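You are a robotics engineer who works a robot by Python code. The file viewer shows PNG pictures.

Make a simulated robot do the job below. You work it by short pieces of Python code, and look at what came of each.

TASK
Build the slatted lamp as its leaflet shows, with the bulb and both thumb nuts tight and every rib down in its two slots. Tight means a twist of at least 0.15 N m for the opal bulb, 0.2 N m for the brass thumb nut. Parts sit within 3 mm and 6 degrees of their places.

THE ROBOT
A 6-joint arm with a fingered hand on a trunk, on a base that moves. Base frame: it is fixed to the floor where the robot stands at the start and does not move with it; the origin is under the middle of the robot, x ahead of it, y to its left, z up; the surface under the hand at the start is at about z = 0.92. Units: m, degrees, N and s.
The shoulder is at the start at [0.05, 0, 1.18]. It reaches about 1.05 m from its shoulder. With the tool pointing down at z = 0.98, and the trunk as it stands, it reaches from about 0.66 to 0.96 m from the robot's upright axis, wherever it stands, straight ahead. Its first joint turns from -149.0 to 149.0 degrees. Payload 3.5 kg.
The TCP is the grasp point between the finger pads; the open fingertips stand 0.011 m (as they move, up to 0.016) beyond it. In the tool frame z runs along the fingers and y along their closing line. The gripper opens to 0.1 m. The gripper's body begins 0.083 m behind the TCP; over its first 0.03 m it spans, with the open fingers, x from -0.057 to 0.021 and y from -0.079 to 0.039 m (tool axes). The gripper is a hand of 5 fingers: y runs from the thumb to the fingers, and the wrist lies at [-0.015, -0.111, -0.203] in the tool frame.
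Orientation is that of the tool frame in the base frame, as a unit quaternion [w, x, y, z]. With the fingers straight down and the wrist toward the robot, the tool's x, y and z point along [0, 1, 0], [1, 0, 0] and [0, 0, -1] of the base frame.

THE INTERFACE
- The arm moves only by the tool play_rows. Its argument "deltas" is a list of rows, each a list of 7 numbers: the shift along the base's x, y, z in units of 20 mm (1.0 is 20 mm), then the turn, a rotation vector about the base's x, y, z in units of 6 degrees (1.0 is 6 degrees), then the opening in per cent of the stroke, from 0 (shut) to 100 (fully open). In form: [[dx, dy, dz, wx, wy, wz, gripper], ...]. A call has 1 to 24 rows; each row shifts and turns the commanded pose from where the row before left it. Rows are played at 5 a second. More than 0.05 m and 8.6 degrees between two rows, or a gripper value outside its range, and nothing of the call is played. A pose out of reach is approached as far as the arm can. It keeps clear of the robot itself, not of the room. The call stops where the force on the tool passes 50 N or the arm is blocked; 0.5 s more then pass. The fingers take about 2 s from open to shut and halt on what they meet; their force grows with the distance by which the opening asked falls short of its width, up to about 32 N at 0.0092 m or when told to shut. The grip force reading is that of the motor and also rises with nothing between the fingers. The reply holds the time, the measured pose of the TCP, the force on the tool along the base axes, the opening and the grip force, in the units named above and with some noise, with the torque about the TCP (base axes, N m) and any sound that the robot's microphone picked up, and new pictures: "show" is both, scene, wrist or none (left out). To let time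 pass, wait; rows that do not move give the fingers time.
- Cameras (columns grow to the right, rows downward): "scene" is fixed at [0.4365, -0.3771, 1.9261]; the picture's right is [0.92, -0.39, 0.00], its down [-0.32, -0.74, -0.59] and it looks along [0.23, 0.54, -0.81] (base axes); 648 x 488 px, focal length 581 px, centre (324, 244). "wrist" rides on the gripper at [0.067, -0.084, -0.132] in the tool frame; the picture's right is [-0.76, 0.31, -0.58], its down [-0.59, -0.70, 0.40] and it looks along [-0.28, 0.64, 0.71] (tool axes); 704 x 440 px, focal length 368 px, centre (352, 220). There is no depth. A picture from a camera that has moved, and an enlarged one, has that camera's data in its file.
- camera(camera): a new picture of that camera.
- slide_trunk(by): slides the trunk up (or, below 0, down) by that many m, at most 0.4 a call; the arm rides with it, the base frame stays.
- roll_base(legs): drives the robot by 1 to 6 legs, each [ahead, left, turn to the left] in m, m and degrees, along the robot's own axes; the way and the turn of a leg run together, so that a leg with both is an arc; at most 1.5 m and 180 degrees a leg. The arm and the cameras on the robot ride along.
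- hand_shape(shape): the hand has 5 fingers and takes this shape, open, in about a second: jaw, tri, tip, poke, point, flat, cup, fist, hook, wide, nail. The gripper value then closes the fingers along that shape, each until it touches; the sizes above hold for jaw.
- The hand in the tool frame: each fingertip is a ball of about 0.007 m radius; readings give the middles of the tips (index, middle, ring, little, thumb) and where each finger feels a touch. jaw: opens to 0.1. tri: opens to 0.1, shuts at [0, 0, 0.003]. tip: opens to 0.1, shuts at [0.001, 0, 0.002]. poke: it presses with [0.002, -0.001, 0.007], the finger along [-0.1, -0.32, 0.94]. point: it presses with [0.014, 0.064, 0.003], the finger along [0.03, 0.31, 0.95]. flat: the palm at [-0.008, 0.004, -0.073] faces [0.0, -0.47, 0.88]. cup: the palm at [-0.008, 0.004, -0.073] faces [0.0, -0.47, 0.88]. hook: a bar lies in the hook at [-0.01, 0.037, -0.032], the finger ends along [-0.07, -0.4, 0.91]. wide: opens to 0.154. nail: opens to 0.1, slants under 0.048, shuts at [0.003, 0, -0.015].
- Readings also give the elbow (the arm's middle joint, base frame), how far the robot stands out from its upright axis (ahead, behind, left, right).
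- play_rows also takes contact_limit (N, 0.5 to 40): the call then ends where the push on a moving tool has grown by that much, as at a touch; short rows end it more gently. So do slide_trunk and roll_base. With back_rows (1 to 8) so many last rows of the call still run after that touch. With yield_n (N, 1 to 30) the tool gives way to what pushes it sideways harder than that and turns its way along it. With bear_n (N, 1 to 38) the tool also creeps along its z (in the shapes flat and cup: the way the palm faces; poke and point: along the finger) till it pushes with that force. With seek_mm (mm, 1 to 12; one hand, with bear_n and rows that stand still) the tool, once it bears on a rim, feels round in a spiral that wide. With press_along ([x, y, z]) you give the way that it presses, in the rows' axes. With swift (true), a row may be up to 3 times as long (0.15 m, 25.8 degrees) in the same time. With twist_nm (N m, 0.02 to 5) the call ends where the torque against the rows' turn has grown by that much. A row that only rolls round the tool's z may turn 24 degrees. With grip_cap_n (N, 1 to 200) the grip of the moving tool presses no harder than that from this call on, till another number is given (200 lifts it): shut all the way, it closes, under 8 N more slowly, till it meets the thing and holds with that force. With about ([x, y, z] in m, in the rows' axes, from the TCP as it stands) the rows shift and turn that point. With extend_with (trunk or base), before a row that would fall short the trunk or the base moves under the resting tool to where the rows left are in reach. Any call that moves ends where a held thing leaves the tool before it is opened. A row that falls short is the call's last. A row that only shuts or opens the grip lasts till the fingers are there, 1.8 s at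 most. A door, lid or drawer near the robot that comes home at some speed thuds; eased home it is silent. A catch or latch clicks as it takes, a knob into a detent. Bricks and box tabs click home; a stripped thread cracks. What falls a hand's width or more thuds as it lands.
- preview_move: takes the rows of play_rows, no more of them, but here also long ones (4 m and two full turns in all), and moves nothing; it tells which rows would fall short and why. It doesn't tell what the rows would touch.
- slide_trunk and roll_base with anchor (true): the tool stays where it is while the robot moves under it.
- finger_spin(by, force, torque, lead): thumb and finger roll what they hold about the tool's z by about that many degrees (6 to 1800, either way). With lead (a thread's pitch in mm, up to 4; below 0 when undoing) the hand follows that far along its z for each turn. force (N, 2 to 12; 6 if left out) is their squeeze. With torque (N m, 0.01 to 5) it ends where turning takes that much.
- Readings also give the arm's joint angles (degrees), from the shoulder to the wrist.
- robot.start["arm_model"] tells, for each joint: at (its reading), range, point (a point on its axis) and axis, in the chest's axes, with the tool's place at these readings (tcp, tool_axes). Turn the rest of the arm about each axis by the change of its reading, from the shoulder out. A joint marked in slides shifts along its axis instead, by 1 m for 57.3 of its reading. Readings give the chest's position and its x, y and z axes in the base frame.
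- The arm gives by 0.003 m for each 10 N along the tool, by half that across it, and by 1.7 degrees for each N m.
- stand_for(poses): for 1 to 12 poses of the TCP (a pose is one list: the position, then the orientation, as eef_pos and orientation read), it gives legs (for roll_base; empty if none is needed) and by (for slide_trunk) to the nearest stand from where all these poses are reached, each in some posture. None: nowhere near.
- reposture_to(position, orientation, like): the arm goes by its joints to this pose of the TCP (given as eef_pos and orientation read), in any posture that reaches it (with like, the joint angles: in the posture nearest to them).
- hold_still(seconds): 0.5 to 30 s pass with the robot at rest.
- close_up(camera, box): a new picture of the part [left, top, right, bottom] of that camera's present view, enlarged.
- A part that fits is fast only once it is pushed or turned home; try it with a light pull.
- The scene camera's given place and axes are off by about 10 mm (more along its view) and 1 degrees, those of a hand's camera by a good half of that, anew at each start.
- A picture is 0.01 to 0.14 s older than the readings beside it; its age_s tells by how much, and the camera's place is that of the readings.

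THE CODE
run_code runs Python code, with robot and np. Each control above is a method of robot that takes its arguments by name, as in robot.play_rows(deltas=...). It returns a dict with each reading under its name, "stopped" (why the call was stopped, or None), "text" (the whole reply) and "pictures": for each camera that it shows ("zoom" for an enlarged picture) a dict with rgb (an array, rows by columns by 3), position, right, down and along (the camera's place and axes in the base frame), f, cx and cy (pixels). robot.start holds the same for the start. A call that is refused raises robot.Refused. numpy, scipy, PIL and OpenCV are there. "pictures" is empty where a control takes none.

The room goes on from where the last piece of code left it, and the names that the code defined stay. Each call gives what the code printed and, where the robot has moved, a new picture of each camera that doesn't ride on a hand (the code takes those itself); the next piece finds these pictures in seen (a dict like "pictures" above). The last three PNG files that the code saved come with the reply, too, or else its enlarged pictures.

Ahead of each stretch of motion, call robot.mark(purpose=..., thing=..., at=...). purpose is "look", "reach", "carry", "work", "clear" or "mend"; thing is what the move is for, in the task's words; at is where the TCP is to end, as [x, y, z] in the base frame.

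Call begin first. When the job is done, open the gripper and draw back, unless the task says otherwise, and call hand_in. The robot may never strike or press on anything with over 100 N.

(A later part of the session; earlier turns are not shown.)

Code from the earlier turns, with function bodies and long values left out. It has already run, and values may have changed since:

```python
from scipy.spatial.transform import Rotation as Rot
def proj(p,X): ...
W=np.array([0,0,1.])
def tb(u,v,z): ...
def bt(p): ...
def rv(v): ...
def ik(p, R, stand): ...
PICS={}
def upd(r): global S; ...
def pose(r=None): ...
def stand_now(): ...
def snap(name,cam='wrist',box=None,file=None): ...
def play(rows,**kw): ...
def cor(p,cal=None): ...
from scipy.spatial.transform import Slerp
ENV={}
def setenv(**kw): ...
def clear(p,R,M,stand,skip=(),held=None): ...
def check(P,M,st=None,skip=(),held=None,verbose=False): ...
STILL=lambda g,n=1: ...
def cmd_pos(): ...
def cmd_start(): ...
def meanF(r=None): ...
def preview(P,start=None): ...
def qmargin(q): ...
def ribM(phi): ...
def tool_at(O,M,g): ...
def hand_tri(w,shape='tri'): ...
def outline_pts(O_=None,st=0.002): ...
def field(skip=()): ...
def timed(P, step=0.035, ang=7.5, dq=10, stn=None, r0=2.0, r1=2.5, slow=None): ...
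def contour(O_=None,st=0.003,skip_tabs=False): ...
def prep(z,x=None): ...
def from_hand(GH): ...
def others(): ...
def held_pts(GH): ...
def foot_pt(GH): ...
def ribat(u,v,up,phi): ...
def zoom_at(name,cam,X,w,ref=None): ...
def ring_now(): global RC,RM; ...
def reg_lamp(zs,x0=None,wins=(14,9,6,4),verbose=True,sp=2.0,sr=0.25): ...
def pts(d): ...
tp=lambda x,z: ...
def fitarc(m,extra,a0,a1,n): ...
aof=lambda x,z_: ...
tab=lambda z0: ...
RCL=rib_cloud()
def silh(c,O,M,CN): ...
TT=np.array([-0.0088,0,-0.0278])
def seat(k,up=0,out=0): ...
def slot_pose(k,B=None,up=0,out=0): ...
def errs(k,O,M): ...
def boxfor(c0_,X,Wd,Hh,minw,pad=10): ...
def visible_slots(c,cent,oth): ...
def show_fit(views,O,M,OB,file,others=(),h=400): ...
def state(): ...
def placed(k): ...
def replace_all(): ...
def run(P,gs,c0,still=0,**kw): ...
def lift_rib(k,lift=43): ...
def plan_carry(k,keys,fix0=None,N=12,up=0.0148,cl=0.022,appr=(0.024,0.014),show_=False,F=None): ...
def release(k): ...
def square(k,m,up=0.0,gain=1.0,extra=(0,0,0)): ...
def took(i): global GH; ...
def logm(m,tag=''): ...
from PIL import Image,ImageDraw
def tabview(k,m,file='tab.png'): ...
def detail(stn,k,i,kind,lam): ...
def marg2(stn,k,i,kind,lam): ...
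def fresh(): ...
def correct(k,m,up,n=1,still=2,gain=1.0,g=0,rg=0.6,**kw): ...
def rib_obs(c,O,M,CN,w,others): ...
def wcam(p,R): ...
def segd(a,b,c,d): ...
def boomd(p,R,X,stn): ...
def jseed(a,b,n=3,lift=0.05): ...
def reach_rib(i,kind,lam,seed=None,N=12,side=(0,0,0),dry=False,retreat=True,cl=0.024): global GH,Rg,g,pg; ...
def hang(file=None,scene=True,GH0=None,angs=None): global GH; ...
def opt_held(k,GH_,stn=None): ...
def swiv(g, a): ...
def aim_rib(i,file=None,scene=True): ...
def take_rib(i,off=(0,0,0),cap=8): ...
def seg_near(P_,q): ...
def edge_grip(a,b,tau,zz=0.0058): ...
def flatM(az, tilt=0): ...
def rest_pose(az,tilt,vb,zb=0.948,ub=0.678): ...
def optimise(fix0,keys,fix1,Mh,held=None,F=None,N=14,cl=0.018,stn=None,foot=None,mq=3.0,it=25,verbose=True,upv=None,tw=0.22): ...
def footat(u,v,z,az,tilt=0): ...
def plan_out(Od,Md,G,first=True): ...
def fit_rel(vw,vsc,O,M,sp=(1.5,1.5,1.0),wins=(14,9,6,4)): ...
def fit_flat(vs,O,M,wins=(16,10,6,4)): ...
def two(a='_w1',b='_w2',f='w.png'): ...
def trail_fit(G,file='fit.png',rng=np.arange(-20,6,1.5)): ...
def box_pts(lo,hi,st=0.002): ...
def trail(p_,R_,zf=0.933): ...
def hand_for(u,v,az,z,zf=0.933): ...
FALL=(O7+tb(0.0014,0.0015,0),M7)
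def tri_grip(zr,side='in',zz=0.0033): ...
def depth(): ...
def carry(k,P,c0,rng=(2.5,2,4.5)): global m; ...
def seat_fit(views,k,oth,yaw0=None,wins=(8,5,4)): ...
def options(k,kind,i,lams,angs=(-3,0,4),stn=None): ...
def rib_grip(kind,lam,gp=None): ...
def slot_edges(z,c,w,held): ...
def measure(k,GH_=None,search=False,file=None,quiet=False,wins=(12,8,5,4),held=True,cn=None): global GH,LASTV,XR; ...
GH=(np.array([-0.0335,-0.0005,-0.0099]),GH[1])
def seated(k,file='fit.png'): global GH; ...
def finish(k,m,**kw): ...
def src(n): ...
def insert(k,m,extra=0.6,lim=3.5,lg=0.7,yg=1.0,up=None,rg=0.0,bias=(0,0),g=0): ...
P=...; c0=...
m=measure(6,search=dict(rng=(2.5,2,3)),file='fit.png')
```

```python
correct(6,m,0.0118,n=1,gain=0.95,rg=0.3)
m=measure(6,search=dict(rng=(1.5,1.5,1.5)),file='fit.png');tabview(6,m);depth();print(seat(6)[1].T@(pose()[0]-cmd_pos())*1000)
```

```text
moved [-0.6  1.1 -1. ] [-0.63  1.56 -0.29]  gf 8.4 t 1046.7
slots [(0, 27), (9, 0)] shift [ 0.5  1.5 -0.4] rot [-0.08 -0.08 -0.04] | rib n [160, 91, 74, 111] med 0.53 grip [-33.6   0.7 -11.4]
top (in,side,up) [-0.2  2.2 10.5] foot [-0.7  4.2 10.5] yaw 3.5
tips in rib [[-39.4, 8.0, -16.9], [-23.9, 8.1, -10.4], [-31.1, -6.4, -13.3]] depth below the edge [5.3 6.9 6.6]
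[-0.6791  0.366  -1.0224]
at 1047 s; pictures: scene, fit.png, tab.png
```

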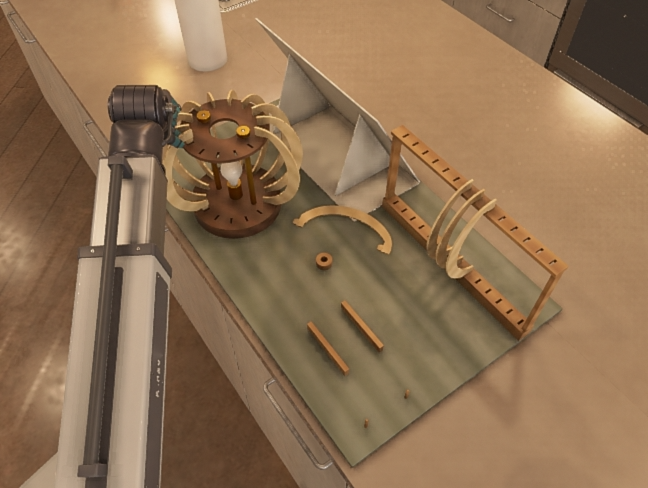

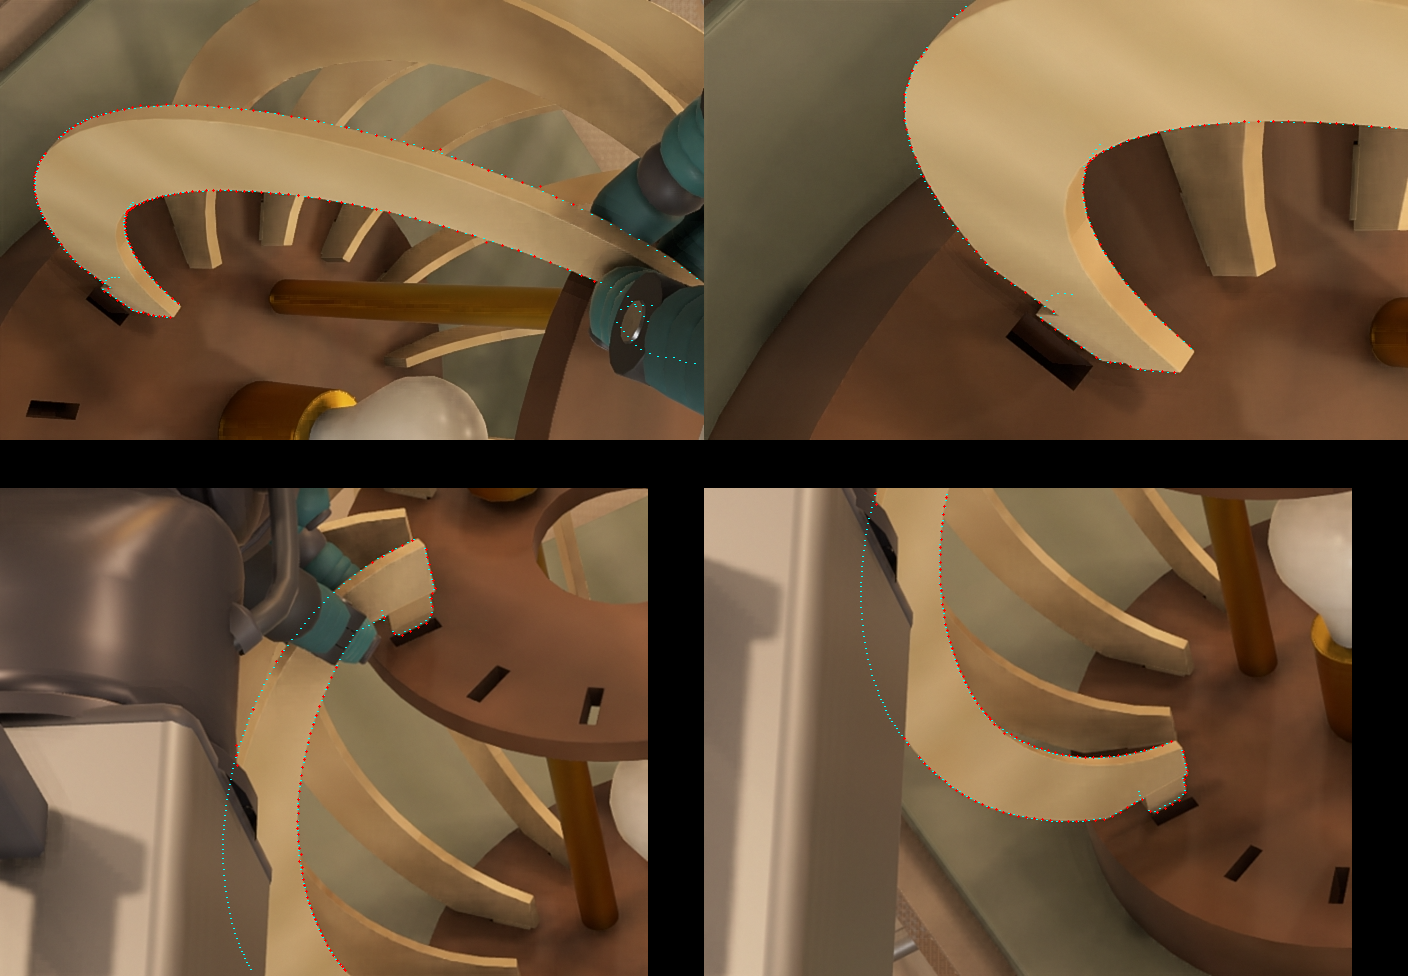

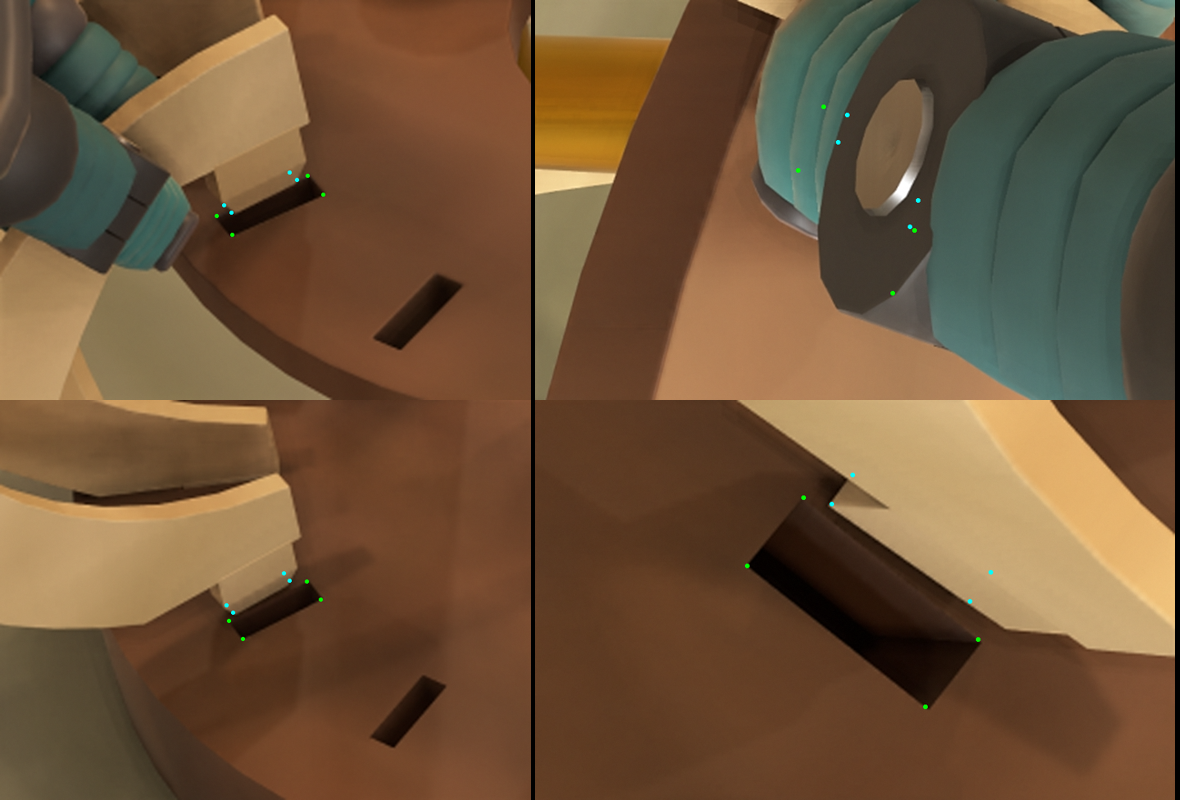

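```python
print(S['fingertips'],S['contact_force'])
correct(6,m,0.0116,n=2,gain=0.8,rg=0.0)
m=measure(6,search=dict(rng=(1.5,1.5,3)),file='fit.png');tabview(6,m);depth();print(seat(6)[1].T@(pose()[0]-cmd_pos())*1000)
```

```text
[[0.0079, 0.0071, 0.0021], [-0.0089, 0.0077, 0.0032], [-0.023, -0.0206, -0.0552], [-0.0314, -0.017, -0.0616], [-0.0015, -0.007, 0.003]] [-0.1, -0.5, -0.2]
moved [ 0.1 -0.4  0.5] [-0.48 -0.12 -2.77]  gf 8.0 t 1047.7
slots [(0, 36), (10, 0)] shift [ 1.5  0.8 -0.5] rot [-0.22 -0.1   0.01] | rib n [160, 85, 94, 124] med 0.52 grip [-32.7   0.2 -11.8]
top (in,side,up) [ 0.2  0.7 10.9] foot [-1.5  1.8 10.9] yaw 1.0
tips in rib [[-38.5, 7.4, -17.5], [-23.0, 7.5, -10.8], [-30.3, -6.9, -13.6]] depth below the edge [6.3 7.5 7.2]
[-0.4506  0.9348 -1.1962]
at 1048 s; pictures: scene, fit.png, tab.png
```

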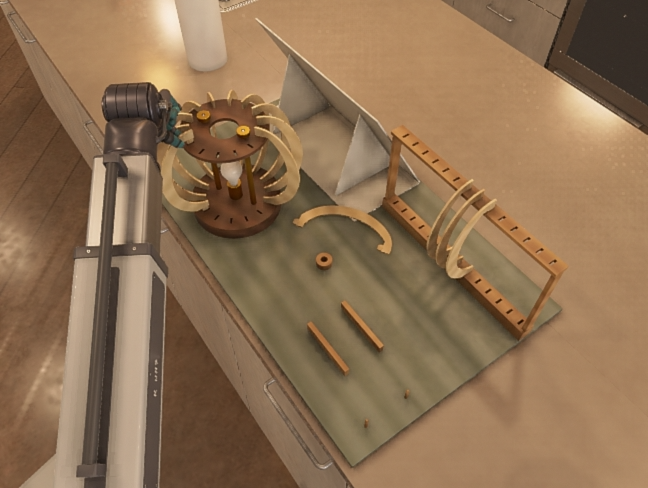

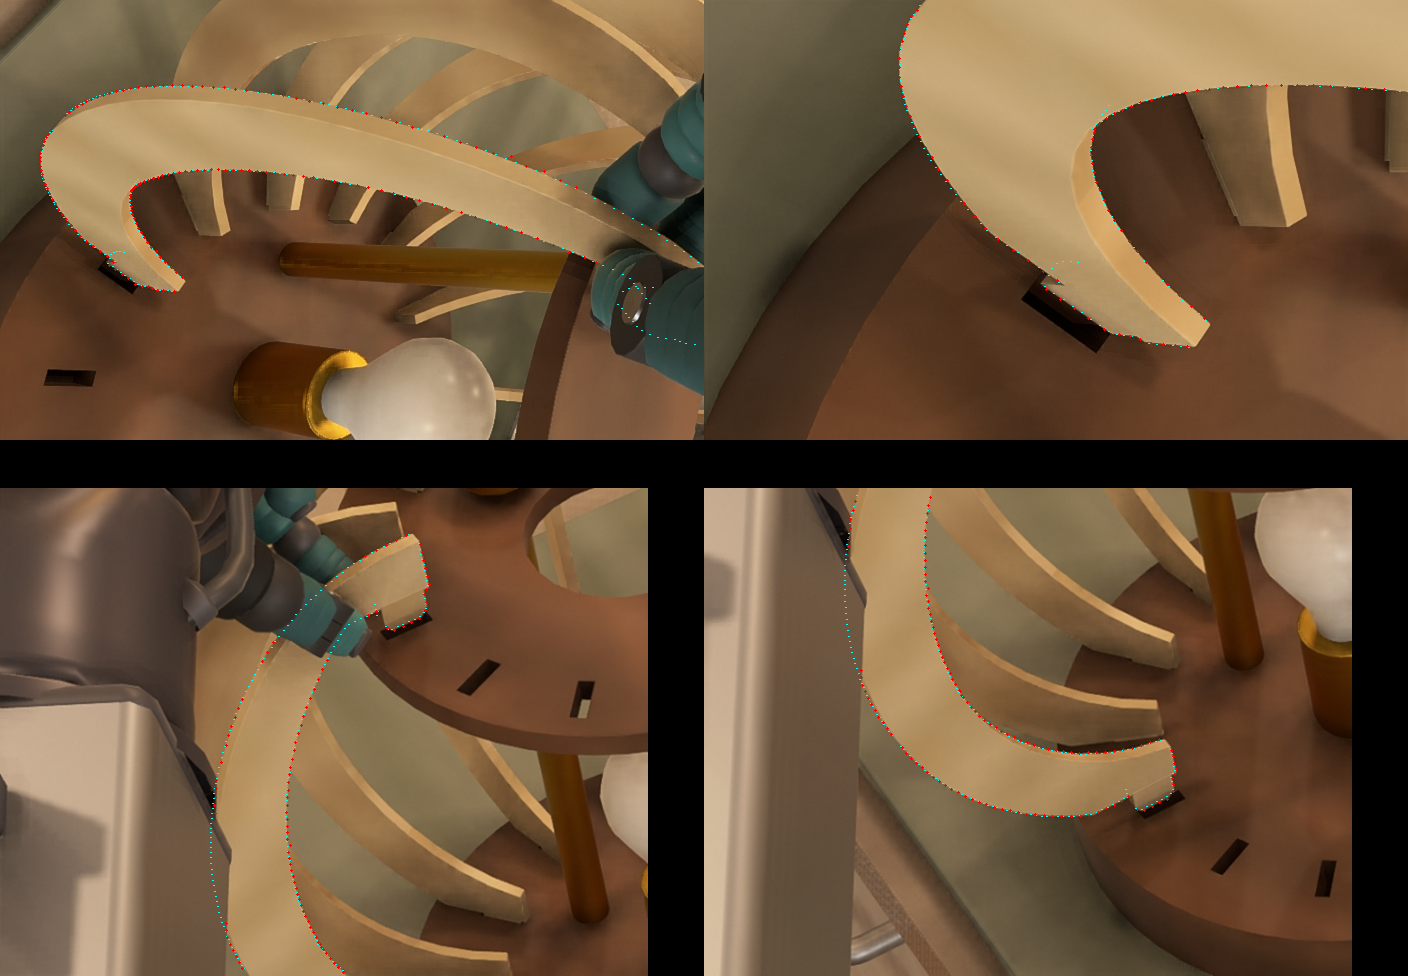

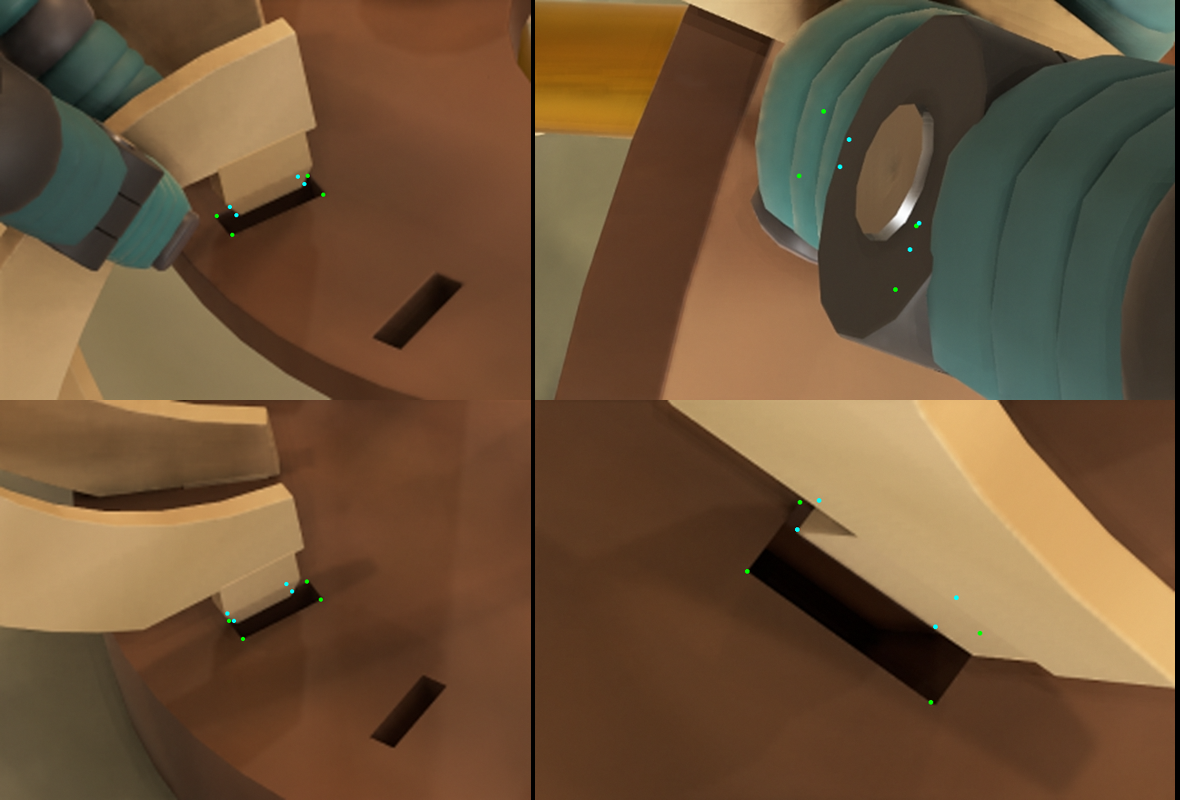

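```python
def insert(k,m,extra=0.6,lim=3.5,lg=0.7,yg=1.0,up=None,rg=0.0,bias=(0,0),g=0):
    O,M=m[:2];Os,Ms=seat(k);res=(pose()[0]-cmd_pos())*1000;up=m[2][2] if up is None else up;D=up+extra-res[2]*0.5;n=int(np.ceil(D/2.2))
    rows=np.zeros((n,7));rows[:,2]=-D/n/20;e=(m[2]+m[3])/2;lat=Ms@np.r_[-e[:2]*lg+np.array(bias),0]+rg*res
    if np.linalg.norm(lat[:2])>0.6 and up<12: rows=np.r_[np.zeros((1,7)),rows]
    rows[0,:2]=lat[:2]/20;rows[:,6]=g
    a=-m[4]*yg if abs(m[4])>0.8 else 0;ax=O+M@TT;d=(rv([0,0,a])-np.eye(3))@(m[5]-ax);rows[:2,:2]+=d[:2]/2/0.02;rows[:2,5]=a/2/6
    robot.mark(purpose='work',thing='rib',at=list(map(float,tool_at(Os,Ms,GH)[0])));p0=pose()[0]
    r=play(rows.tolist()+STILL(g,2),contact_limit=lim);print('insert',round(D,1),'went',(Ms.T@(pose()[0]-p0)*1000).round(1),(r['stopped'] or 'full way')[:18],'F',meanF().round(1),'gf',r['grip_force'],'t',r['time'],[l for l in r['text'].split('\n') if l.startswith('sound')]);return r
x=finish(6,m,extra=-0.3,lg=0.85,yg=0.7);print(S['contact_force'])
```

```text
insert 11.2 went [  0.6  -2.2 -11.2] full way F [-0.3 -0.   0.7] gf 7.5 t 1049.7 []
open [ 13.7  14.9 -14.6]
seat k=6: yaw -0.7 up 0.5 in -0.4 side -0.4 tilt 0.07 -0.29 inliers 386/461
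tips in rib frame [[-38.5, 13.2, -18.8], [-23.2, 14.2, -10.7], [-30.9, -15.2, -13.4]]
[-1.5, 0.6, 1.6]
at 1051 s; pictures: scene, fit.png
```

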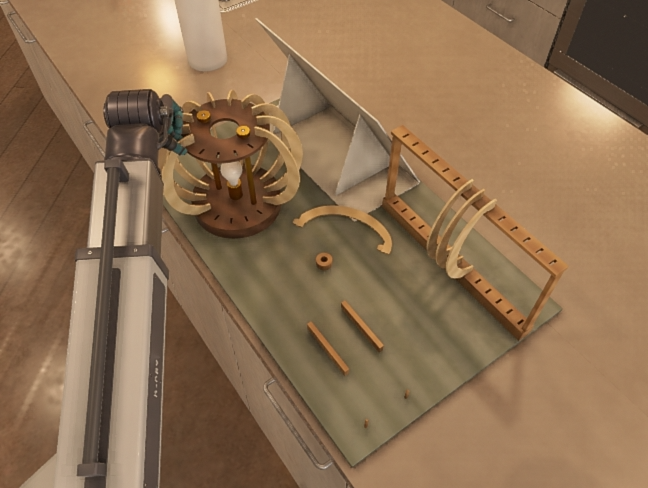

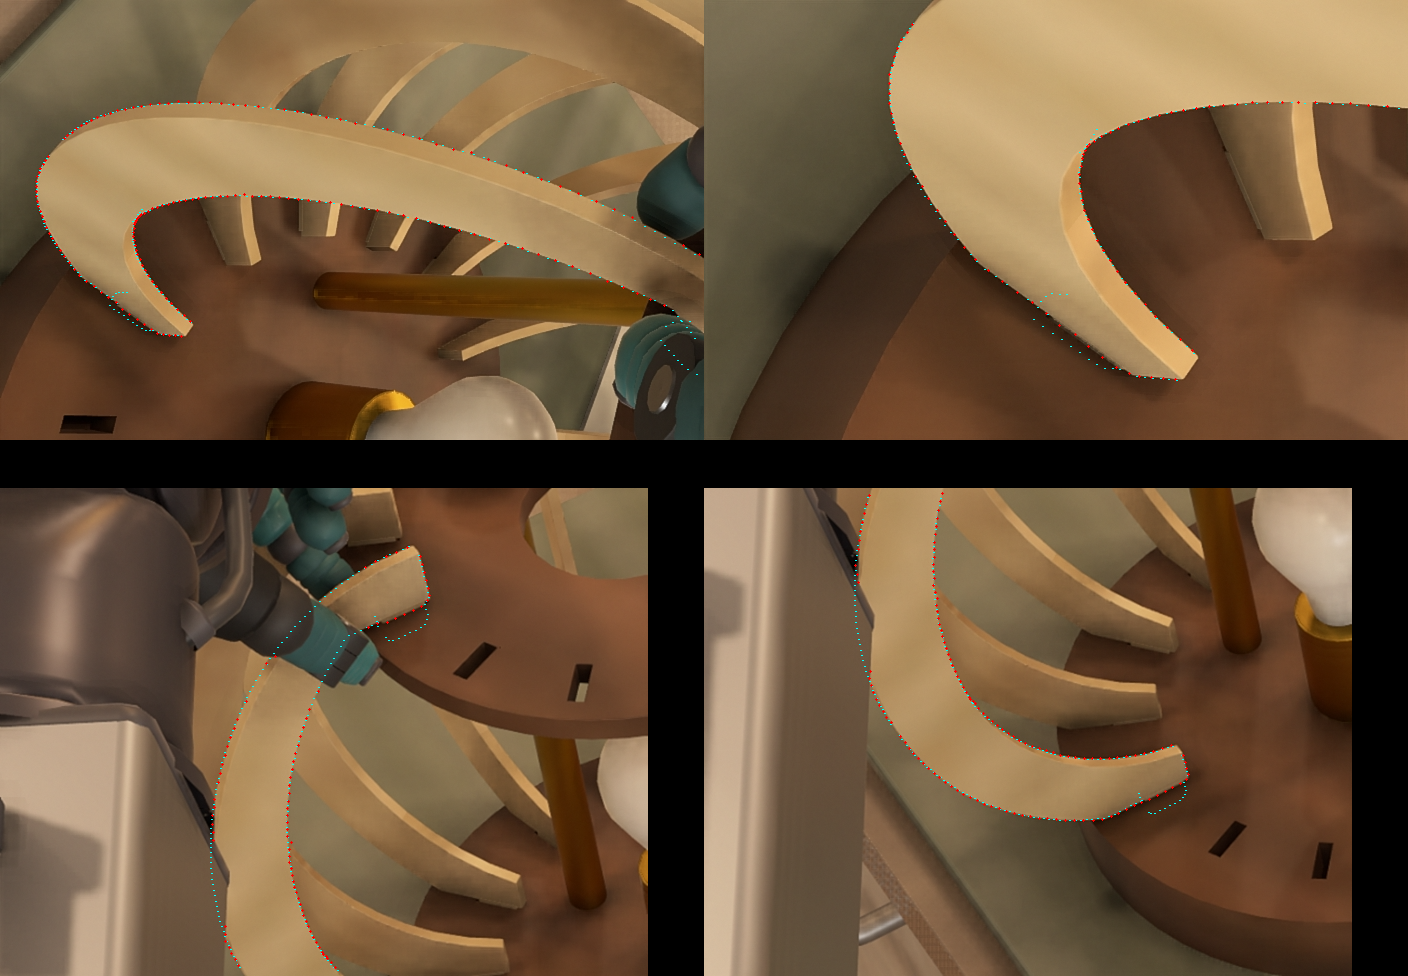

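```python
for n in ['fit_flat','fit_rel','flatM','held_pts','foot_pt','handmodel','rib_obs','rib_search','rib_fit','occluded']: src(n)
print(bt(FALL[0]),bt(FALL[1].T).round(3))
```

```text
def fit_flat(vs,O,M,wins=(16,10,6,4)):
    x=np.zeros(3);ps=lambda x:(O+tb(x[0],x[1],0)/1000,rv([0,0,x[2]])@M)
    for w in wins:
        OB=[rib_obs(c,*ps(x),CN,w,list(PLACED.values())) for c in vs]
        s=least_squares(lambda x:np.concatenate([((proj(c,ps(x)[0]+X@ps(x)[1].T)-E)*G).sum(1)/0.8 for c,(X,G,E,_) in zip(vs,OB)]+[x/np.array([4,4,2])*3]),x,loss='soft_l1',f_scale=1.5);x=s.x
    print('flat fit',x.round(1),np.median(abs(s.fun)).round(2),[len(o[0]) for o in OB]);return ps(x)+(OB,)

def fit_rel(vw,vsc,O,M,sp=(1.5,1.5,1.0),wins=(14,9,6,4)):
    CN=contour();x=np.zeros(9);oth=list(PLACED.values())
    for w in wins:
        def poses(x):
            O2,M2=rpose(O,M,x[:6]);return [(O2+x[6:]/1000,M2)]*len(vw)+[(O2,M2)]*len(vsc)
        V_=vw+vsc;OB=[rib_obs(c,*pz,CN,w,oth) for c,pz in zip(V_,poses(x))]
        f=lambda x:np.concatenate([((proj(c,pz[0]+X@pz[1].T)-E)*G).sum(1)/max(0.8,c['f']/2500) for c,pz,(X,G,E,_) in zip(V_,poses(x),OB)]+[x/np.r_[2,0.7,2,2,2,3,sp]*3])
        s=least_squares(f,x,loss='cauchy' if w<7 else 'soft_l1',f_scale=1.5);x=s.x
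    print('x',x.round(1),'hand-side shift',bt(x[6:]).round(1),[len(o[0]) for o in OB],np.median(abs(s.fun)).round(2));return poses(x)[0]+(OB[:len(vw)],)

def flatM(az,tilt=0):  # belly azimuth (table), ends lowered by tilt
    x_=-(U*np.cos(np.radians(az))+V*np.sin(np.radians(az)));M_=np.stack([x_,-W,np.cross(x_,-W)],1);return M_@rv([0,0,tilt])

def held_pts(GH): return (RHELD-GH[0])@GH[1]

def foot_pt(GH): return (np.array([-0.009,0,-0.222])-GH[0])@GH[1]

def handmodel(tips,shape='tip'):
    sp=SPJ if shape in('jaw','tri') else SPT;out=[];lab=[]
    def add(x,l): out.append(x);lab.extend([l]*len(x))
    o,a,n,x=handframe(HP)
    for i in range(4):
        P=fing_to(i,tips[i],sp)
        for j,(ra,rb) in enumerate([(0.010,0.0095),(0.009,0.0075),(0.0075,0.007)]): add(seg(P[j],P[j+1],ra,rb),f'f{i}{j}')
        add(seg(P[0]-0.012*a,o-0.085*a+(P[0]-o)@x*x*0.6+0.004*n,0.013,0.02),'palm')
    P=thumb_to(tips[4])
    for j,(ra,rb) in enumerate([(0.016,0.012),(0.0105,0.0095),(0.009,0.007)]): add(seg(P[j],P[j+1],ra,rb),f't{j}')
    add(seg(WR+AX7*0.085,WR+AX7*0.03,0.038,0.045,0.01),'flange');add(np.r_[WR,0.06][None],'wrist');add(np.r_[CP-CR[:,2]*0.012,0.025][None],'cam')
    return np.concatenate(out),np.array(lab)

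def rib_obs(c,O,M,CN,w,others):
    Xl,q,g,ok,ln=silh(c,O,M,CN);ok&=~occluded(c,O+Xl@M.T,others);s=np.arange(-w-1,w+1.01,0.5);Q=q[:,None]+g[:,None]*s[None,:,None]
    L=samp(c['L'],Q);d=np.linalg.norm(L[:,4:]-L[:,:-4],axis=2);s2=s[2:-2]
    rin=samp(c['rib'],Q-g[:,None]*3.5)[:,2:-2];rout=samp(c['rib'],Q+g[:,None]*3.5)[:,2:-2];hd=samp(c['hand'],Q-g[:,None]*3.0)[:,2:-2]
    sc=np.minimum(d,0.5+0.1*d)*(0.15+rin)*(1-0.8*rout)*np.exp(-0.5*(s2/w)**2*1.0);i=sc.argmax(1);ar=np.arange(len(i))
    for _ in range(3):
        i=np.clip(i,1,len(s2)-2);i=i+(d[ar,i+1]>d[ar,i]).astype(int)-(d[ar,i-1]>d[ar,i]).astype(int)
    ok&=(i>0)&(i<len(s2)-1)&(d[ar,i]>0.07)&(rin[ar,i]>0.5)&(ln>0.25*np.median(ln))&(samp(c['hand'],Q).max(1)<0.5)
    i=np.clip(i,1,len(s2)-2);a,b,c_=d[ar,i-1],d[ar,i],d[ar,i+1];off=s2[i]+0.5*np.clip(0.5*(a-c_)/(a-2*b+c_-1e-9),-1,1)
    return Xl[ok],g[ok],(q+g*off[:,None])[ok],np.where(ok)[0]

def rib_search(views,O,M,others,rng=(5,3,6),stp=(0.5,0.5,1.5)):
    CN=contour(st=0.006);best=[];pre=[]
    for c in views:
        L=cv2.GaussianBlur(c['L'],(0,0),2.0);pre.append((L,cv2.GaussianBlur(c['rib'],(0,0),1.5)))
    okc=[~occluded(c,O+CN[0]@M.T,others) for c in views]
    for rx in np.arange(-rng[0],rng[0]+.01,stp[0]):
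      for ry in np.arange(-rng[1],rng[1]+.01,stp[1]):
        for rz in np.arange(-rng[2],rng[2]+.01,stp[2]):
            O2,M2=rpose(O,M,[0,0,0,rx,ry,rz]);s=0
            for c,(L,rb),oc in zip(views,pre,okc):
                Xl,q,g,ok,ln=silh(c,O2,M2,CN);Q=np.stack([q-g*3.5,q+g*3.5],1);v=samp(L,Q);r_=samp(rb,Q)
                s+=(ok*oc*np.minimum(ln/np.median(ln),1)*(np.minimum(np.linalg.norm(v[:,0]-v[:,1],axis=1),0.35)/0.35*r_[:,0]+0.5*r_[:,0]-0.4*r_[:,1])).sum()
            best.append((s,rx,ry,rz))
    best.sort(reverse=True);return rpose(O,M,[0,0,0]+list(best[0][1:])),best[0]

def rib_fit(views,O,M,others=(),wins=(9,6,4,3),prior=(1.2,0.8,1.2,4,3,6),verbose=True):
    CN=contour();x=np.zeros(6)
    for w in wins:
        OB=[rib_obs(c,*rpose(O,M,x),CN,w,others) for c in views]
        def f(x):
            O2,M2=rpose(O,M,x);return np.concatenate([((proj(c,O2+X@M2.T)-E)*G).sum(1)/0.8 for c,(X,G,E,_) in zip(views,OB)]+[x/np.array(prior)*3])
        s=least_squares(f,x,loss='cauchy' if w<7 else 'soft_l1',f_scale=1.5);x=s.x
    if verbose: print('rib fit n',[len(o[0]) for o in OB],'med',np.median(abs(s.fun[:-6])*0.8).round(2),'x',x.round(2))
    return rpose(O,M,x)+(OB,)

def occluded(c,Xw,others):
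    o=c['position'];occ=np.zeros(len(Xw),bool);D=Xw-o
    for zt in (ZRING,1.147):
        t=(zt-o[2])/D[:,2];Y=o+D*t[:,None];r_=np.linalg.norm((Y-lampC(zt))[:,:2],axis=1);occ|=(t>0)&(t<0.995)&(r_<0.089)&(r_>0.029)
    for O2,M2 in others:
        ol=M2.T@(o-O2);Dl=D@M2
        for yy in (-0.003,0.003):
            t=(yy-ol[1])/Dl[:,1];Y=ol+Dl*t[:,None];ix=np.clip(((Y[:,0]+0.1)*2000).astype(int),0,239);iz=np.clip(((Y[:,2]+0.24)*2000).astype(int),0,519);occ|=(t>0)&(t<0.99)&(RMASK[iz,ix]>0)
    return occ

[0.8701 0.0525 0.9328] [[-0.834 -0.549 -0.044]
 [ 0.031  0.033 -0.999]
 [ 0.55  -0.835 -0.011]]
at 1051 s; pictures: none, as the robot has not moved
```

```python
cs0=cor(PICS['s0']);O,M=FALL;e=outline_pts(st=0.004);Xr=O+np.c_[e[:,0],0*e[:,0],e[:,1]]@M.T
z=snap('_s1',cam='scene',box=boxfor(cs0,Xr,648,488,96,12));v=prep(z);CN=contour()
O2,M2,OB=fit_flat([v],O,M,wins=(8,5,4))
c=cor(z);im=Image.fromarray(np.asarray(z['rgb'])).resize((1296,976));dr=ImageDraw.Draw(im)
for q in proj(c,O2+np.c_[e[:,0],-0.002+0*e[:,0],e[:,1]]@M2.T)*2: dr.ellipse([q[0]-1,q[1]-1,q[0]+1,q[1]+1],fill=(0,255,255))
g_,w=tri_grip(-0.168);p,R=tool_at(O2,M2,g_);print(w,bt(p),bt(R.T).round(2),g_[0])
for t in ([0.008,w/2+0.012,0.003],[-0.009,w/2+0.012,0.004],[0,-w/2-0.012,0.003]):
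    X=p+R@np.array(t);q=proj(c,X)*2;rr=2*c['f']*0.007/((X-c['position'])@c['along']);dr.ellipse([q[0]-rr,q[1]-rr,q[0]+rr,q[1]+rr],outline=(255,255,0));print(bt(X))
im.save('z.png')
print(ik(p,R,stand_now())[0].round(0),clear(p,R,hand_tri(w+0.01),stand_now(),('fallen','mat','counter')))
```

```text
flat fit [2.9 2.3 1.1] 0.87 [204]
0.021940707569912288 [0.8198 0.2296 0.9405] [[-0.94  0.34 -0.02]
 [ 0.34  0.94  0.04]
 [ 0.03  0.03 -1.  ]] [-0.0552 -0.0033 -0.1743]
[0.8201 0.254  0.9383]
[0.8361 0.2483 0.9376]
[0.8122 0.2081 0.9365]
[-16.  84.   0.  12.  28. -55. -50.] (0.0132, 'leaflet', 'f11')
at 1051 s; pictures: z.png
```

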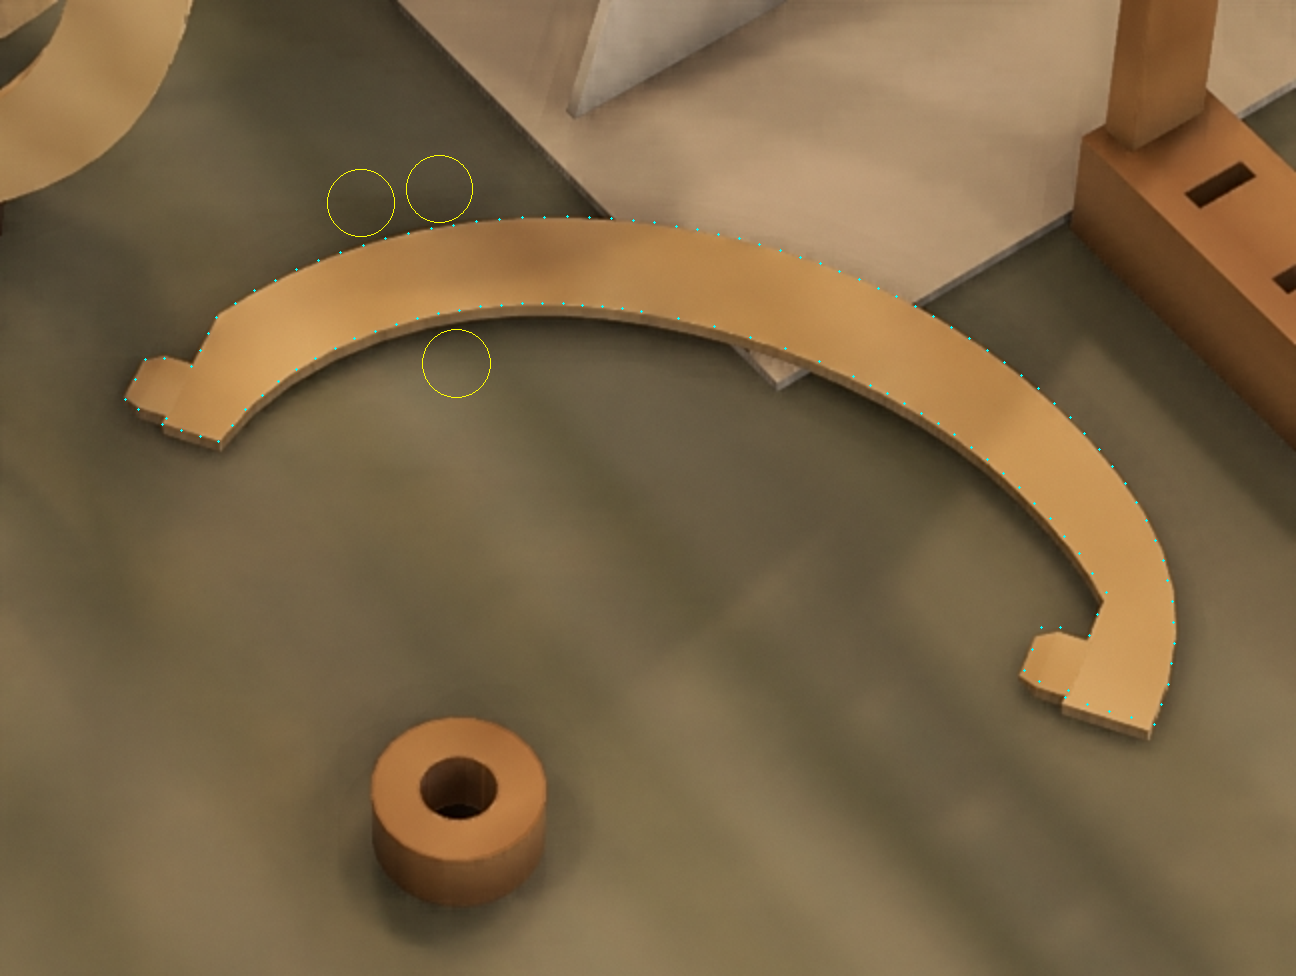

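```python
def clear_all(p,R,Mh,stn,held=None,skip=(),top=4):
    out=[]
    for k in ENV:
        if k in skip: continue
        c=clear(p,R,Mh,stn,tuple(j for j in ENV if j!=k),held)
        if c[0]<0.06: out.append((int(c[0]*1000),c[1],c[2]))
    return sorted(out)[:top]
stn=stand_now()
for zr in (-0.15,-0.156,-0.162,-0.168,-0.174):
    g_,w=tri_grip(zr);p,R=tool_at(*FALL,g_);print(zr,round(w*1000,1),'pick',clear_all(p,R,hand_tri(w+0.008),stn,skip=('fallen','mat','counter')),round(qmargin(ik(p,R,stn)[0])))
    print('    up6',clear_all(p+W*0.06,R,hand_tri(w+0.008),stn,skip=('fallen','mat','counter')))
    p,R=tool_at(*seat(7),g_);q=ik(p,R,stn)[0];print('    seat',clear_all(p,R,hand_tri(w+0.008),stn,skip=('fallen',)),q.round(0),round(qmargin(q)))
```

```text
-0.15 22.7 pick [(-2, 'leaflet', 'f12'), (43, 'L11', 'palm'), (53, 'L12', 'f00'), (58, 'rack', 'f30')] 31
    up6 [(21, 'leaflet', 'f10'), (45, 'L11', 'palm'), (46, 'L12', 'f00'), (58, 'rack', 'f30')]
    seat [(23, 'L11', 'cam'), (28, 'base', 'cam'), (32, 'mat', 'cam'), (38, 'counter', 'cam')] [ -21.   79.    0.   12.   71. -110.  145.] 5
-0.156 22.4 pick [(0, 'leaflet', 'f12'), (37, 'L11', 'palm'), (46, 'L12', 'f00')] 30
    up6 [(28, 'leaflet', 'f11'), (37, 'L11', 'palm'), (37, 'L12', 'f00')]
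    seat [(18, 'L11', 'cam'), (28, 'base', 'cam'), (34, 'mat', 'cam'), (40, 'counter', 'cam')] [ -21.   79.    0.   11.   69. -109.  140.] 6
-0.162 22.1 pick [(5, 'leaflet', 'f12'), (30, 'L11', 'palm'), (39, 'L12', 'f00')] 30
    up6 [(29, 'L12', 'f00'), (30, 'L11', 'palm'), (35, 'leaflet', 'f11')]
    seat [(14, 'L11', 'cam'), (30, 'base', 'cam'), (37, 'mat', 'cam'), (41, 'L6', 't2')] [ -21.   79.    0.   11.   67. -107.  136.] 8
-0.168 21.9 pick [(12, 'leaflet', 'f11'), (22, 'L11', 'palm'), (34, 'L12', 'f00')] 30
    up6 [(21, 'L11', 'palm'), (21, 'L12', 'f00'), (44, 'leaflet', 'f11')]
    seat [(9, 'L11', 'cam'), (29, 'mat', 'f00'), (31, 'base', 'f02'), (35, 'counter', 'f00')] [ -21.   79.    0.   11.   65. -105.  132.] 10
-0.174 21.9 pick [(14, 'L11', 'palm'), (22, 'leaflet', 'f11'), (30, 'L12', 'f00'), (54, 'base', 'f00')] 29
    up6 [(12, 'L11', 'palm'), (17, 'L12', 'f00'), (51, 'leaflet', 'f30')]
    seat [(4, 'L11', 'cam'), (21, 'base', 'f02'), (21, 'mat', 'f00'), (27, 'counter', 'f00')] [ -22.   79.    0.   11.   63. -102.  127.] 13
at 1051 s; pictures: none, as the robot has not moved
```

```python
FALL0=FALL;FALL=(O2,M2)
setenv(fallen=O2+RCL@M2.T)
ZR=-0.167;gE,wE=tri_grip(ZR);pg,Rg=tool_at(*FALL,gE)
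F=field();c0=cmd_start();p,R=c0;back=(W*0.6-R[:,2]*0.4);back/=np.linalg.norm(back)
fix0=[c0,(p+back*0.012,R),(p+back*0.028,R)]
out=tb(0.35,-0.94,0)
pre=[(pg+W*0.075+out*0.012,Rg),(pg+W*0.03,Rg)]
seed=[(tb(0.62,0.25,1.21),R),(tb(0.72,0.17,1.16),Slerp([0,1],Rot.from_matrix([R,Rg]))(0.5).as_matrix()),(tb(0.82,0.18,1.08),Rg)]
Pw,Q,cst=optimise(fix0,seed,pre,hand_tri(0.034),F=F,N=14,cl=0.03,verbose=False)
P=timed(Pw,step=0.04,ang=8.3,dq=11);Qs,Cl=check(P,hand_tri(0.034));print(cst,[(int(c[0]*1000),c[1]) for c in Cl],[round(qmargin(q)) for q in Qs])
for p_,_ in P: print(bt(p_))
print(preview(P,c0)['text'][:100])
```

```text
n 16 qmin [-43.7  86.5   4.4  -1.8 -67.7 -50.8] qmax [-13.4 110.1  11.6  27.7 -56.8 -38.1] dq 4.2 clear (0.0053, 'L5', 'f11') at 0
6.535761450183346 [(5, 'L5'), (25, 'L6'), (35, 'L6'), (50, 'L6'), (46, 'ring'), (39, 'ring'), (38, 'ring'), (43, 'L11'), (37, 'L11'), (32, 'L11'), (32, 'L11'), (36, 'L11'), (36, 'L12'), (27, 'L11'), (22, 'L11'), (20, 'L11')] [26, 26, 22, 19, 18, 18, 19, 22, 27, 32, 38, 34, 31, 30, 30, 30]
[0.5832 0.3565 1.1712]
[0.5802 0.3536 1.1984]
[0.5922 0.3245 1.2165]
[0.6122 0.2927 1.2182]
[0.635  0.2632 1.2133]
[0.6602 0.2369 1.2037]
[0.6876 0.2147 1.1904]
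[0.7169 0.1979 1.1738]
[0.7471 0.1872 1.1539]
[0.7764 0.1841 1.1305]
[0.8007 0.1885 1.1023]
[0.8166 0.1994 1.07  ]
[0.8239 0.2116 1.0352]
[0.8246 0.2222 0.9991]
[0.8222 0.2275 0.9773]
[0.8209 0.2291 0.97  ]
every row is in reach
fingertips at the last pose, as now bent (base frame): [[0.747, 0.413, 0.966],
at 1051 s; pictures: scene
```

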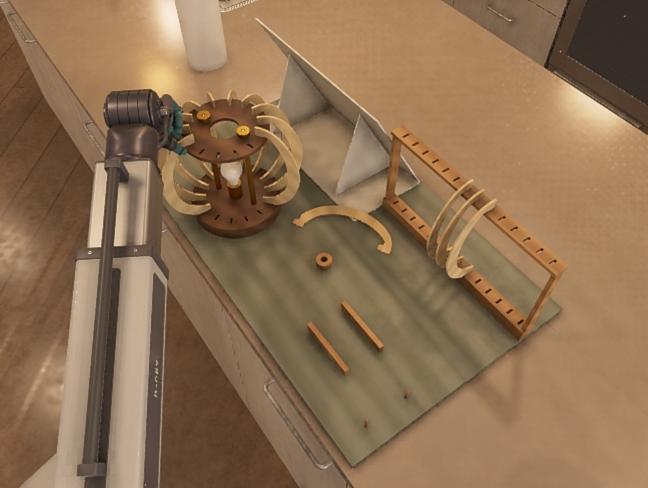

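```python
Pre=P;c0pre=c0
def plan_fallen(GH_,c0,F,N=18,cl=0.025,tw=0.5,up=0.0158,keys=None,verbose=True,lift=((0.02,0.004),)):
    p,R=c0;fix0=[c0]+[(p+W*a+out*b,R) for a,b in lift]
    tgt=[tool_at(*seat(7,0.026,0.018),GH_),tool_at(*seat(7,up,0.0005),GH_)]
    def key(u,v,z,az,tilt):
        M_=ribM(az)@rv([-(90-tilt),0,0]);return tb(u,v,z),M_@GH_[1]
    if keys is None: keys=[(0.80,0.15,1.03,55,25),(0.76,0.10,1.05,95,60),(0.68,0.12,1.05,140,80),(0.58,0.22,1.04,185,88)]
    K=[key(*a) for a in keys]
    if verbose:
        for k_ in K: print(ik(*k_,stand_now())[0].round(0))
    Pw,Q,cst=optimise(fix0,K,tgt,hand_tri(0.022),held_pts(GH_),F,N=N,foot=(np.array([0,0,0.])-GH_[0])@GH_[1],cl=cl,verbose=False,upv=GH_[1][2],tw=tw,it=30)
    P=timed(Pw,step=0.03,ang=7.8,dq=11,r1=3.5);Qs,Cl=check(P,hand_tri(0.022),held=held_pts(GH_),skip=('fallen',))
    if verbose:
        for (p_,R_),q,c in zip(P,Qs,Cl):
            M_=R_@GH_[1].T;print(bt(p_),'az',round(np.degrees(np.arctan2(*bt(-M_[:,0])[[1,0]]))),'up',bt(M_[:,2]).round(2),q.round(0)[[0,1,3,4,5,6]],round(qmargin(q)),int(c[0]*1000),c[1:])
    return P,cst
print((ribM(33)@rv([-90,0,0])).round(2),FALL[1].round(2))
F2=field(('fallen',))
P2,cst=plan_fallen(gE,(pg+W*0.012,Rg),F2);print(cst,len(P2))
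```

```text
[[-0.7   0.    0.71]
 [-0.71 -0.   -0.7 ]
 [ 0.   -1.    0.  ]] [[-0.69  0.02  0.73]
 [-0.73  0.04 -0.69]
 [-0.04 -1.   -0.01]]
[-17.  93.   0.   9.  11. -66. -67.]
[ -15.   91.    0.    1.   17.  -48. -122.]
[ -7.  84.   0.  -2.  60. -62. 165.]
[-14.  81.   0.   4.  67. -93. 140.]
n 40 qmin [ -21.8   79.9    0.9   16.7 -105.1  -54.5] qmax [-11.3  93.8  11.7  65.8 -45.5 133.4] dq 7.4 clear (0.0048, 'ring', 'held') at 39
[0.8216 0.2286 0.9593] az 34 up [ 0.57 -0.82 -0.01] [-16.  86.  12.  28. -56. -49.] 29 18 ('mat', 't2')
[0.822  0.2192 0.9785] az 34 up [ 0.56 -0.83  0.  ] [-15.  87.  11.  27. -56. -49.] 32 22 ('L11', 'palm')
[0.8172 0.1937 0.992 ] az 35 up [ 0.56 -0.83  0.06] [-14.  88.   9.  26. -54. -52.] 37 27 ('L11', 'f00')
[0.7984 0.1737 1.0023] az 37 up [ 0.56 -0.81  0.15] [-15.  88.   7.  23. -50. -54.] 28 28 ('L11', 'f00')
[0.7722 0.1642 1.0116] az 38 up [ 0.56 -0.8   0.21] [-17.  89.   5.  19. -47. -54.] 19 31 ('L11', 'f10')
[0.7447 0.1623 1.0221] az 37 up [ 0.54 -0.82  0.21] [-18.  90.   3.  17. -45. -51.] 12 37 ('L11', 'f10')
[0.7206 0.1642 1.0337] az 32 up [ 0.5  -0.86  0.14] [-19.  91.   2.  17. -46. -44.] 8 49 ('L11', 'f10')
[0.7047 0.1675 1.0432] az 26 up [ 0.44 -0.9   0.03] [-20.  92.   1.  18. -47. -37.] 6 57 ('L11', 'f10')
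[0.6949 0.1699 1.0501] az 21 up [ 0.37 -0.93 -0.06] [-19.  93.   1.  19. -49. -30.] 5 61 ('L11', 'f10')
[0.6871 0.1721 1.056 ] az 16 up [ 0.29 -0.94 -0.15] [-19.  93.   1.  21. -51. -24.] 5 64 ('L11', 'f10')
[0.6811 0.1738 1.0606] az 12 up [ 0.21 -0.95 -0.22] [-18.  94.   1.  22. -52. -18.] 5 67 ('L11', 'f10')
[0.6767 0.1751 1.0644] az 8 up [ 0.12 -0.95 -0.29] [-18.  94.   1.  24. -54. -12.] 5 68 ('sticks', 'held')
[0.6727 0.1763 1.0673] az 5 up [ 0.02 -0.94 -0.34] [-17.  94.   1.  26. -56.  -6.] 6 65 ('sticks', 'held')
[0.6693 0.1771 1.0684] az 2 up [-0.09 -0.92 -0.38] [-16.  94.   2.  28. -58.  -0.] 6 63 ('sticks', 'held')
[0.6665 0.1777 1.0691] az -2 up [-0.19 -0.9  -0.4 ] [-16.  93.   2.  30. -59.   6.] 7 66 ('sticks', 'held')
[0.6638 0.1782 1.0695] az -5 up [-0.29 -0.87 -0.4 ] [-15.  93.   2.  32. -61.  11.] 7 66 ('ring', 'held')
[0.661  0.1787 1.0694] az -8 up [-0.39 -0.83 -0.39] [-14.  92.   2.  34. -62.  17.] 7 61 ('ring', 'held')
[0.6582 0.1791 1.068 ] az -11 up [-0.49 -0.79 -0.37] [-14.  92.   2.  36. -64.  23.] 8 58 ('ring', 'held')
[0.6555 0.1795 1.0658] az -14 up [-0.58 -0.75 -0.33] [-13.  91.   2.  38. -65.  28.] 8 56 ('ring', 'held')
[0.6525 0.1799 1.0635] az -19 up [-0.66 -0.7  -0.27] [-12.  90.   2.  40. -66.  34.] 8 56 ('ring', 'held')
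[0.6487 0.1805 1.0607] az -25 up [-0.73 -0.65 -0.21] [-12.  89.   2.  42. -68.  40.] 8 57 ('ring', 'held')
[0.6447 0.1812 1.0573] az -34 up [-0.79 -0.6  -0.13] [-12.  88.   2.  44. -69.  45.] 8 60 ('ring', 'held')
[0.6405 0.182  1.054 ] az -48 up [-0.83 -0.55 -0.04] [-11.  87.   2.  46. -70.  51.] 8 64 ('ring', 'held')
[0.6355 0.1831 1.0506] az -76 up [-0.86 -0.5   0.06] [-11.  86.   2.  48. -71.  57.] 8 69 ('ring', 'held')
[0.6298 0.1845 1.047 ] az -113 up [-0.88 -0.45  0.16] [-11.  85.   2.  50. -72.  63.] 7 70 ('mat', 'f10')
[0.6237 0.1863 1.0437] az -140 up [-0.88 -0.4   0.26] [-11.  84.   2.  52. -73.  69.] 6 63 ('mat', 'f10')
[0.6171 0.1884 1.0408] az -155 up [-0.86 -0.36  0.37] [-12.  83.   1.  54. -74.  75.] 6 58 ('mat', 'f10')
[0.6094 0.1913 1.0379] az -163 up [-0.82 -0.31  0.47] [-12.  82.   1.  56. -75.  82.] 5 54 ('mat', 'f10')
[0.6015 0.1947 1.0357] az -168 up [-0.77 -0.27  0.58] [-12.  81.   1.  57. -75.  88.] 5 52 ('mat', 'f10')
[0.5929 0.1991 1.0346] az -171 up [-0.7  -0.23  0.67] [-13.  81.   1.  59. -76.  95.] 4 52 ('mat', 'f10')
[0.5836 0.2047 1.0339] az -174 up [-0.62 -0.19  0.76] [-14.  80.   1.  61. -77. 102.] 4 53 ('mat', 'f10')
[0.5742 0.2116 1.0338] az -175 up [-0.52 -0.16  0.84] [-15.  80.   1.  62. -79. 109.] 4 56 ('mat', 'f00')
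[0.5642 0.2213 1.0353] az -175 up [-0.41 -0.13  0.9 ] [-16.  80.   1.  64. -80. 116.] 5 58 ('mat', 'f00')
[0.5547 0.2343 1.0376] az -174 up [-0.29 -0.1   0.95] [-17.  80.   2.  65. -83. 123.] 8 55 ('base', 'held')
[0.5485 0.251  1.0396] az -170 up [-0.18 -0.07  0.98] [-19.  81.   3.  66. -88. 129.] 14 46 ('base', 'held')
[0.5474 0.2686 1.0394] az -164 up [-0.1  -0.04  0.99] [-20.  81.   6.  66. -95. 132.] 20 37 ('base', 'held')
[0.5518 0.2853 1.0335] az -158 up [-0.04 -0.02  1.  ] [ -21.   81.    8.   66. -101.  133.] 14 26 ('base', 'held')
[0.5614 0.2968 1.0227] az -154 up [0. 0. 1.] [ -22.   80.   10.   65. -105.  133.] 10 13 ('ring', 'held')
[0.5713 0.3016 1.0164] az -154 up [0. 0. 1.] [ -22.   80.   11.   65. -105.  133.] 10 6 ('ring', 'held')
[0.5749 0.3028 1.0144] az -154 up [0. 0. 1.] [ -22.   80.   11.   65. -105.  133.] 10 4 ('ring', 'held')
41.21640610034205 40
at 1051 s; pictures: none, as the robot has not moved
```

```python
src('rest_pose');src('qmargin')
print([(j['at'],j['range']) for j in robot.start['arm_model']['joints']] if 'joints' in robot.start['arm_model'] else robot.start['arm_model'])
for k in ('sticks','holder','pegs','mat','counter'):
    X=bt(ENV[k].data);print(k,X.min(0),X.max(0))
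X=bt(ENV['sticks'].data);print(np.unique(X[:,0].round(3)))
```

```text
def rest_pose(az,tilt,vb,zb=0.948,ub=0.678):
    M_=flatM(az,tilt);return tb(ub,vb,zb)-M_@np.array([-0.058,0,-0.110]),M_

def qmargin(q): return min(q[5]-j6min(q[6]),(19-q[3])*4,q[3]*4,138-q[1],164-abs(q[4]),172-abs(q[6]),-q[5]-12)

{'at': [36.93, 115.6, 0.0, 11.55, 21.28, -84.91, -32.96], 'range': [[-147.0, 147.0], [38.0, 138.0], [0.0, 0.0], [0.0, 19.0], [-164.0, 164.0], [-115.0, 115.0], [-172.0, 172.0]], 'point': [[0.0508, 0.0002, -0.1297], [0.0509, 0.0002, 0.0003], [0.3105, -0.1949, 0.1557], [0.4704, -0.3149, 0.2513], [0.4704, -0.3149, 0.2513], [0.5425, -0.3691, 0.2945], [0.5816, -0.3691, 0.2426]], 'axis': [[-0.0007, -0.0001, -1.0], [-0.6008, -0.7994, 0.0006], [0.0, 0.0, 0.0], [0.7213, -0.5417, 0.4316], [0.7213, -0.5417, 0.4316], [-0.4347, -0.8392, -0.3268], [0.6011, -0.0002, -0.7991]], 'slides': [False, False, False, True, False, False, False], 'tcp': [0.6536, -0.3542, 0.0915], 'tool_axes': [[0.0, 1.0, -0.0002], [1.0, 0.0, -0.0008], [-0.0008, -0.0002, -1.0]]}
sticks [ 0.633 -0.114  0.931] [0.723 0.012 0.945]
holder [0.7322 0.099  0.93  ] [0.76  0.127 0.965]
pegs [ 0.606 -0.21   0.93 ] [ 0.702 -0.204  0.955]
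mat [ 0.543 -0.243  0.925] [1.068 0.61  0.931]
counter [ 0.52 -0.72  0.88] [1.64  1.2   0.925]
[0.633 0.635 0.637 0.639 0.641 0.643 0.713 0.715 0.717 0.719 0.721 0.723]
at 1051 s; pictures: none, as the robot has not moved
```

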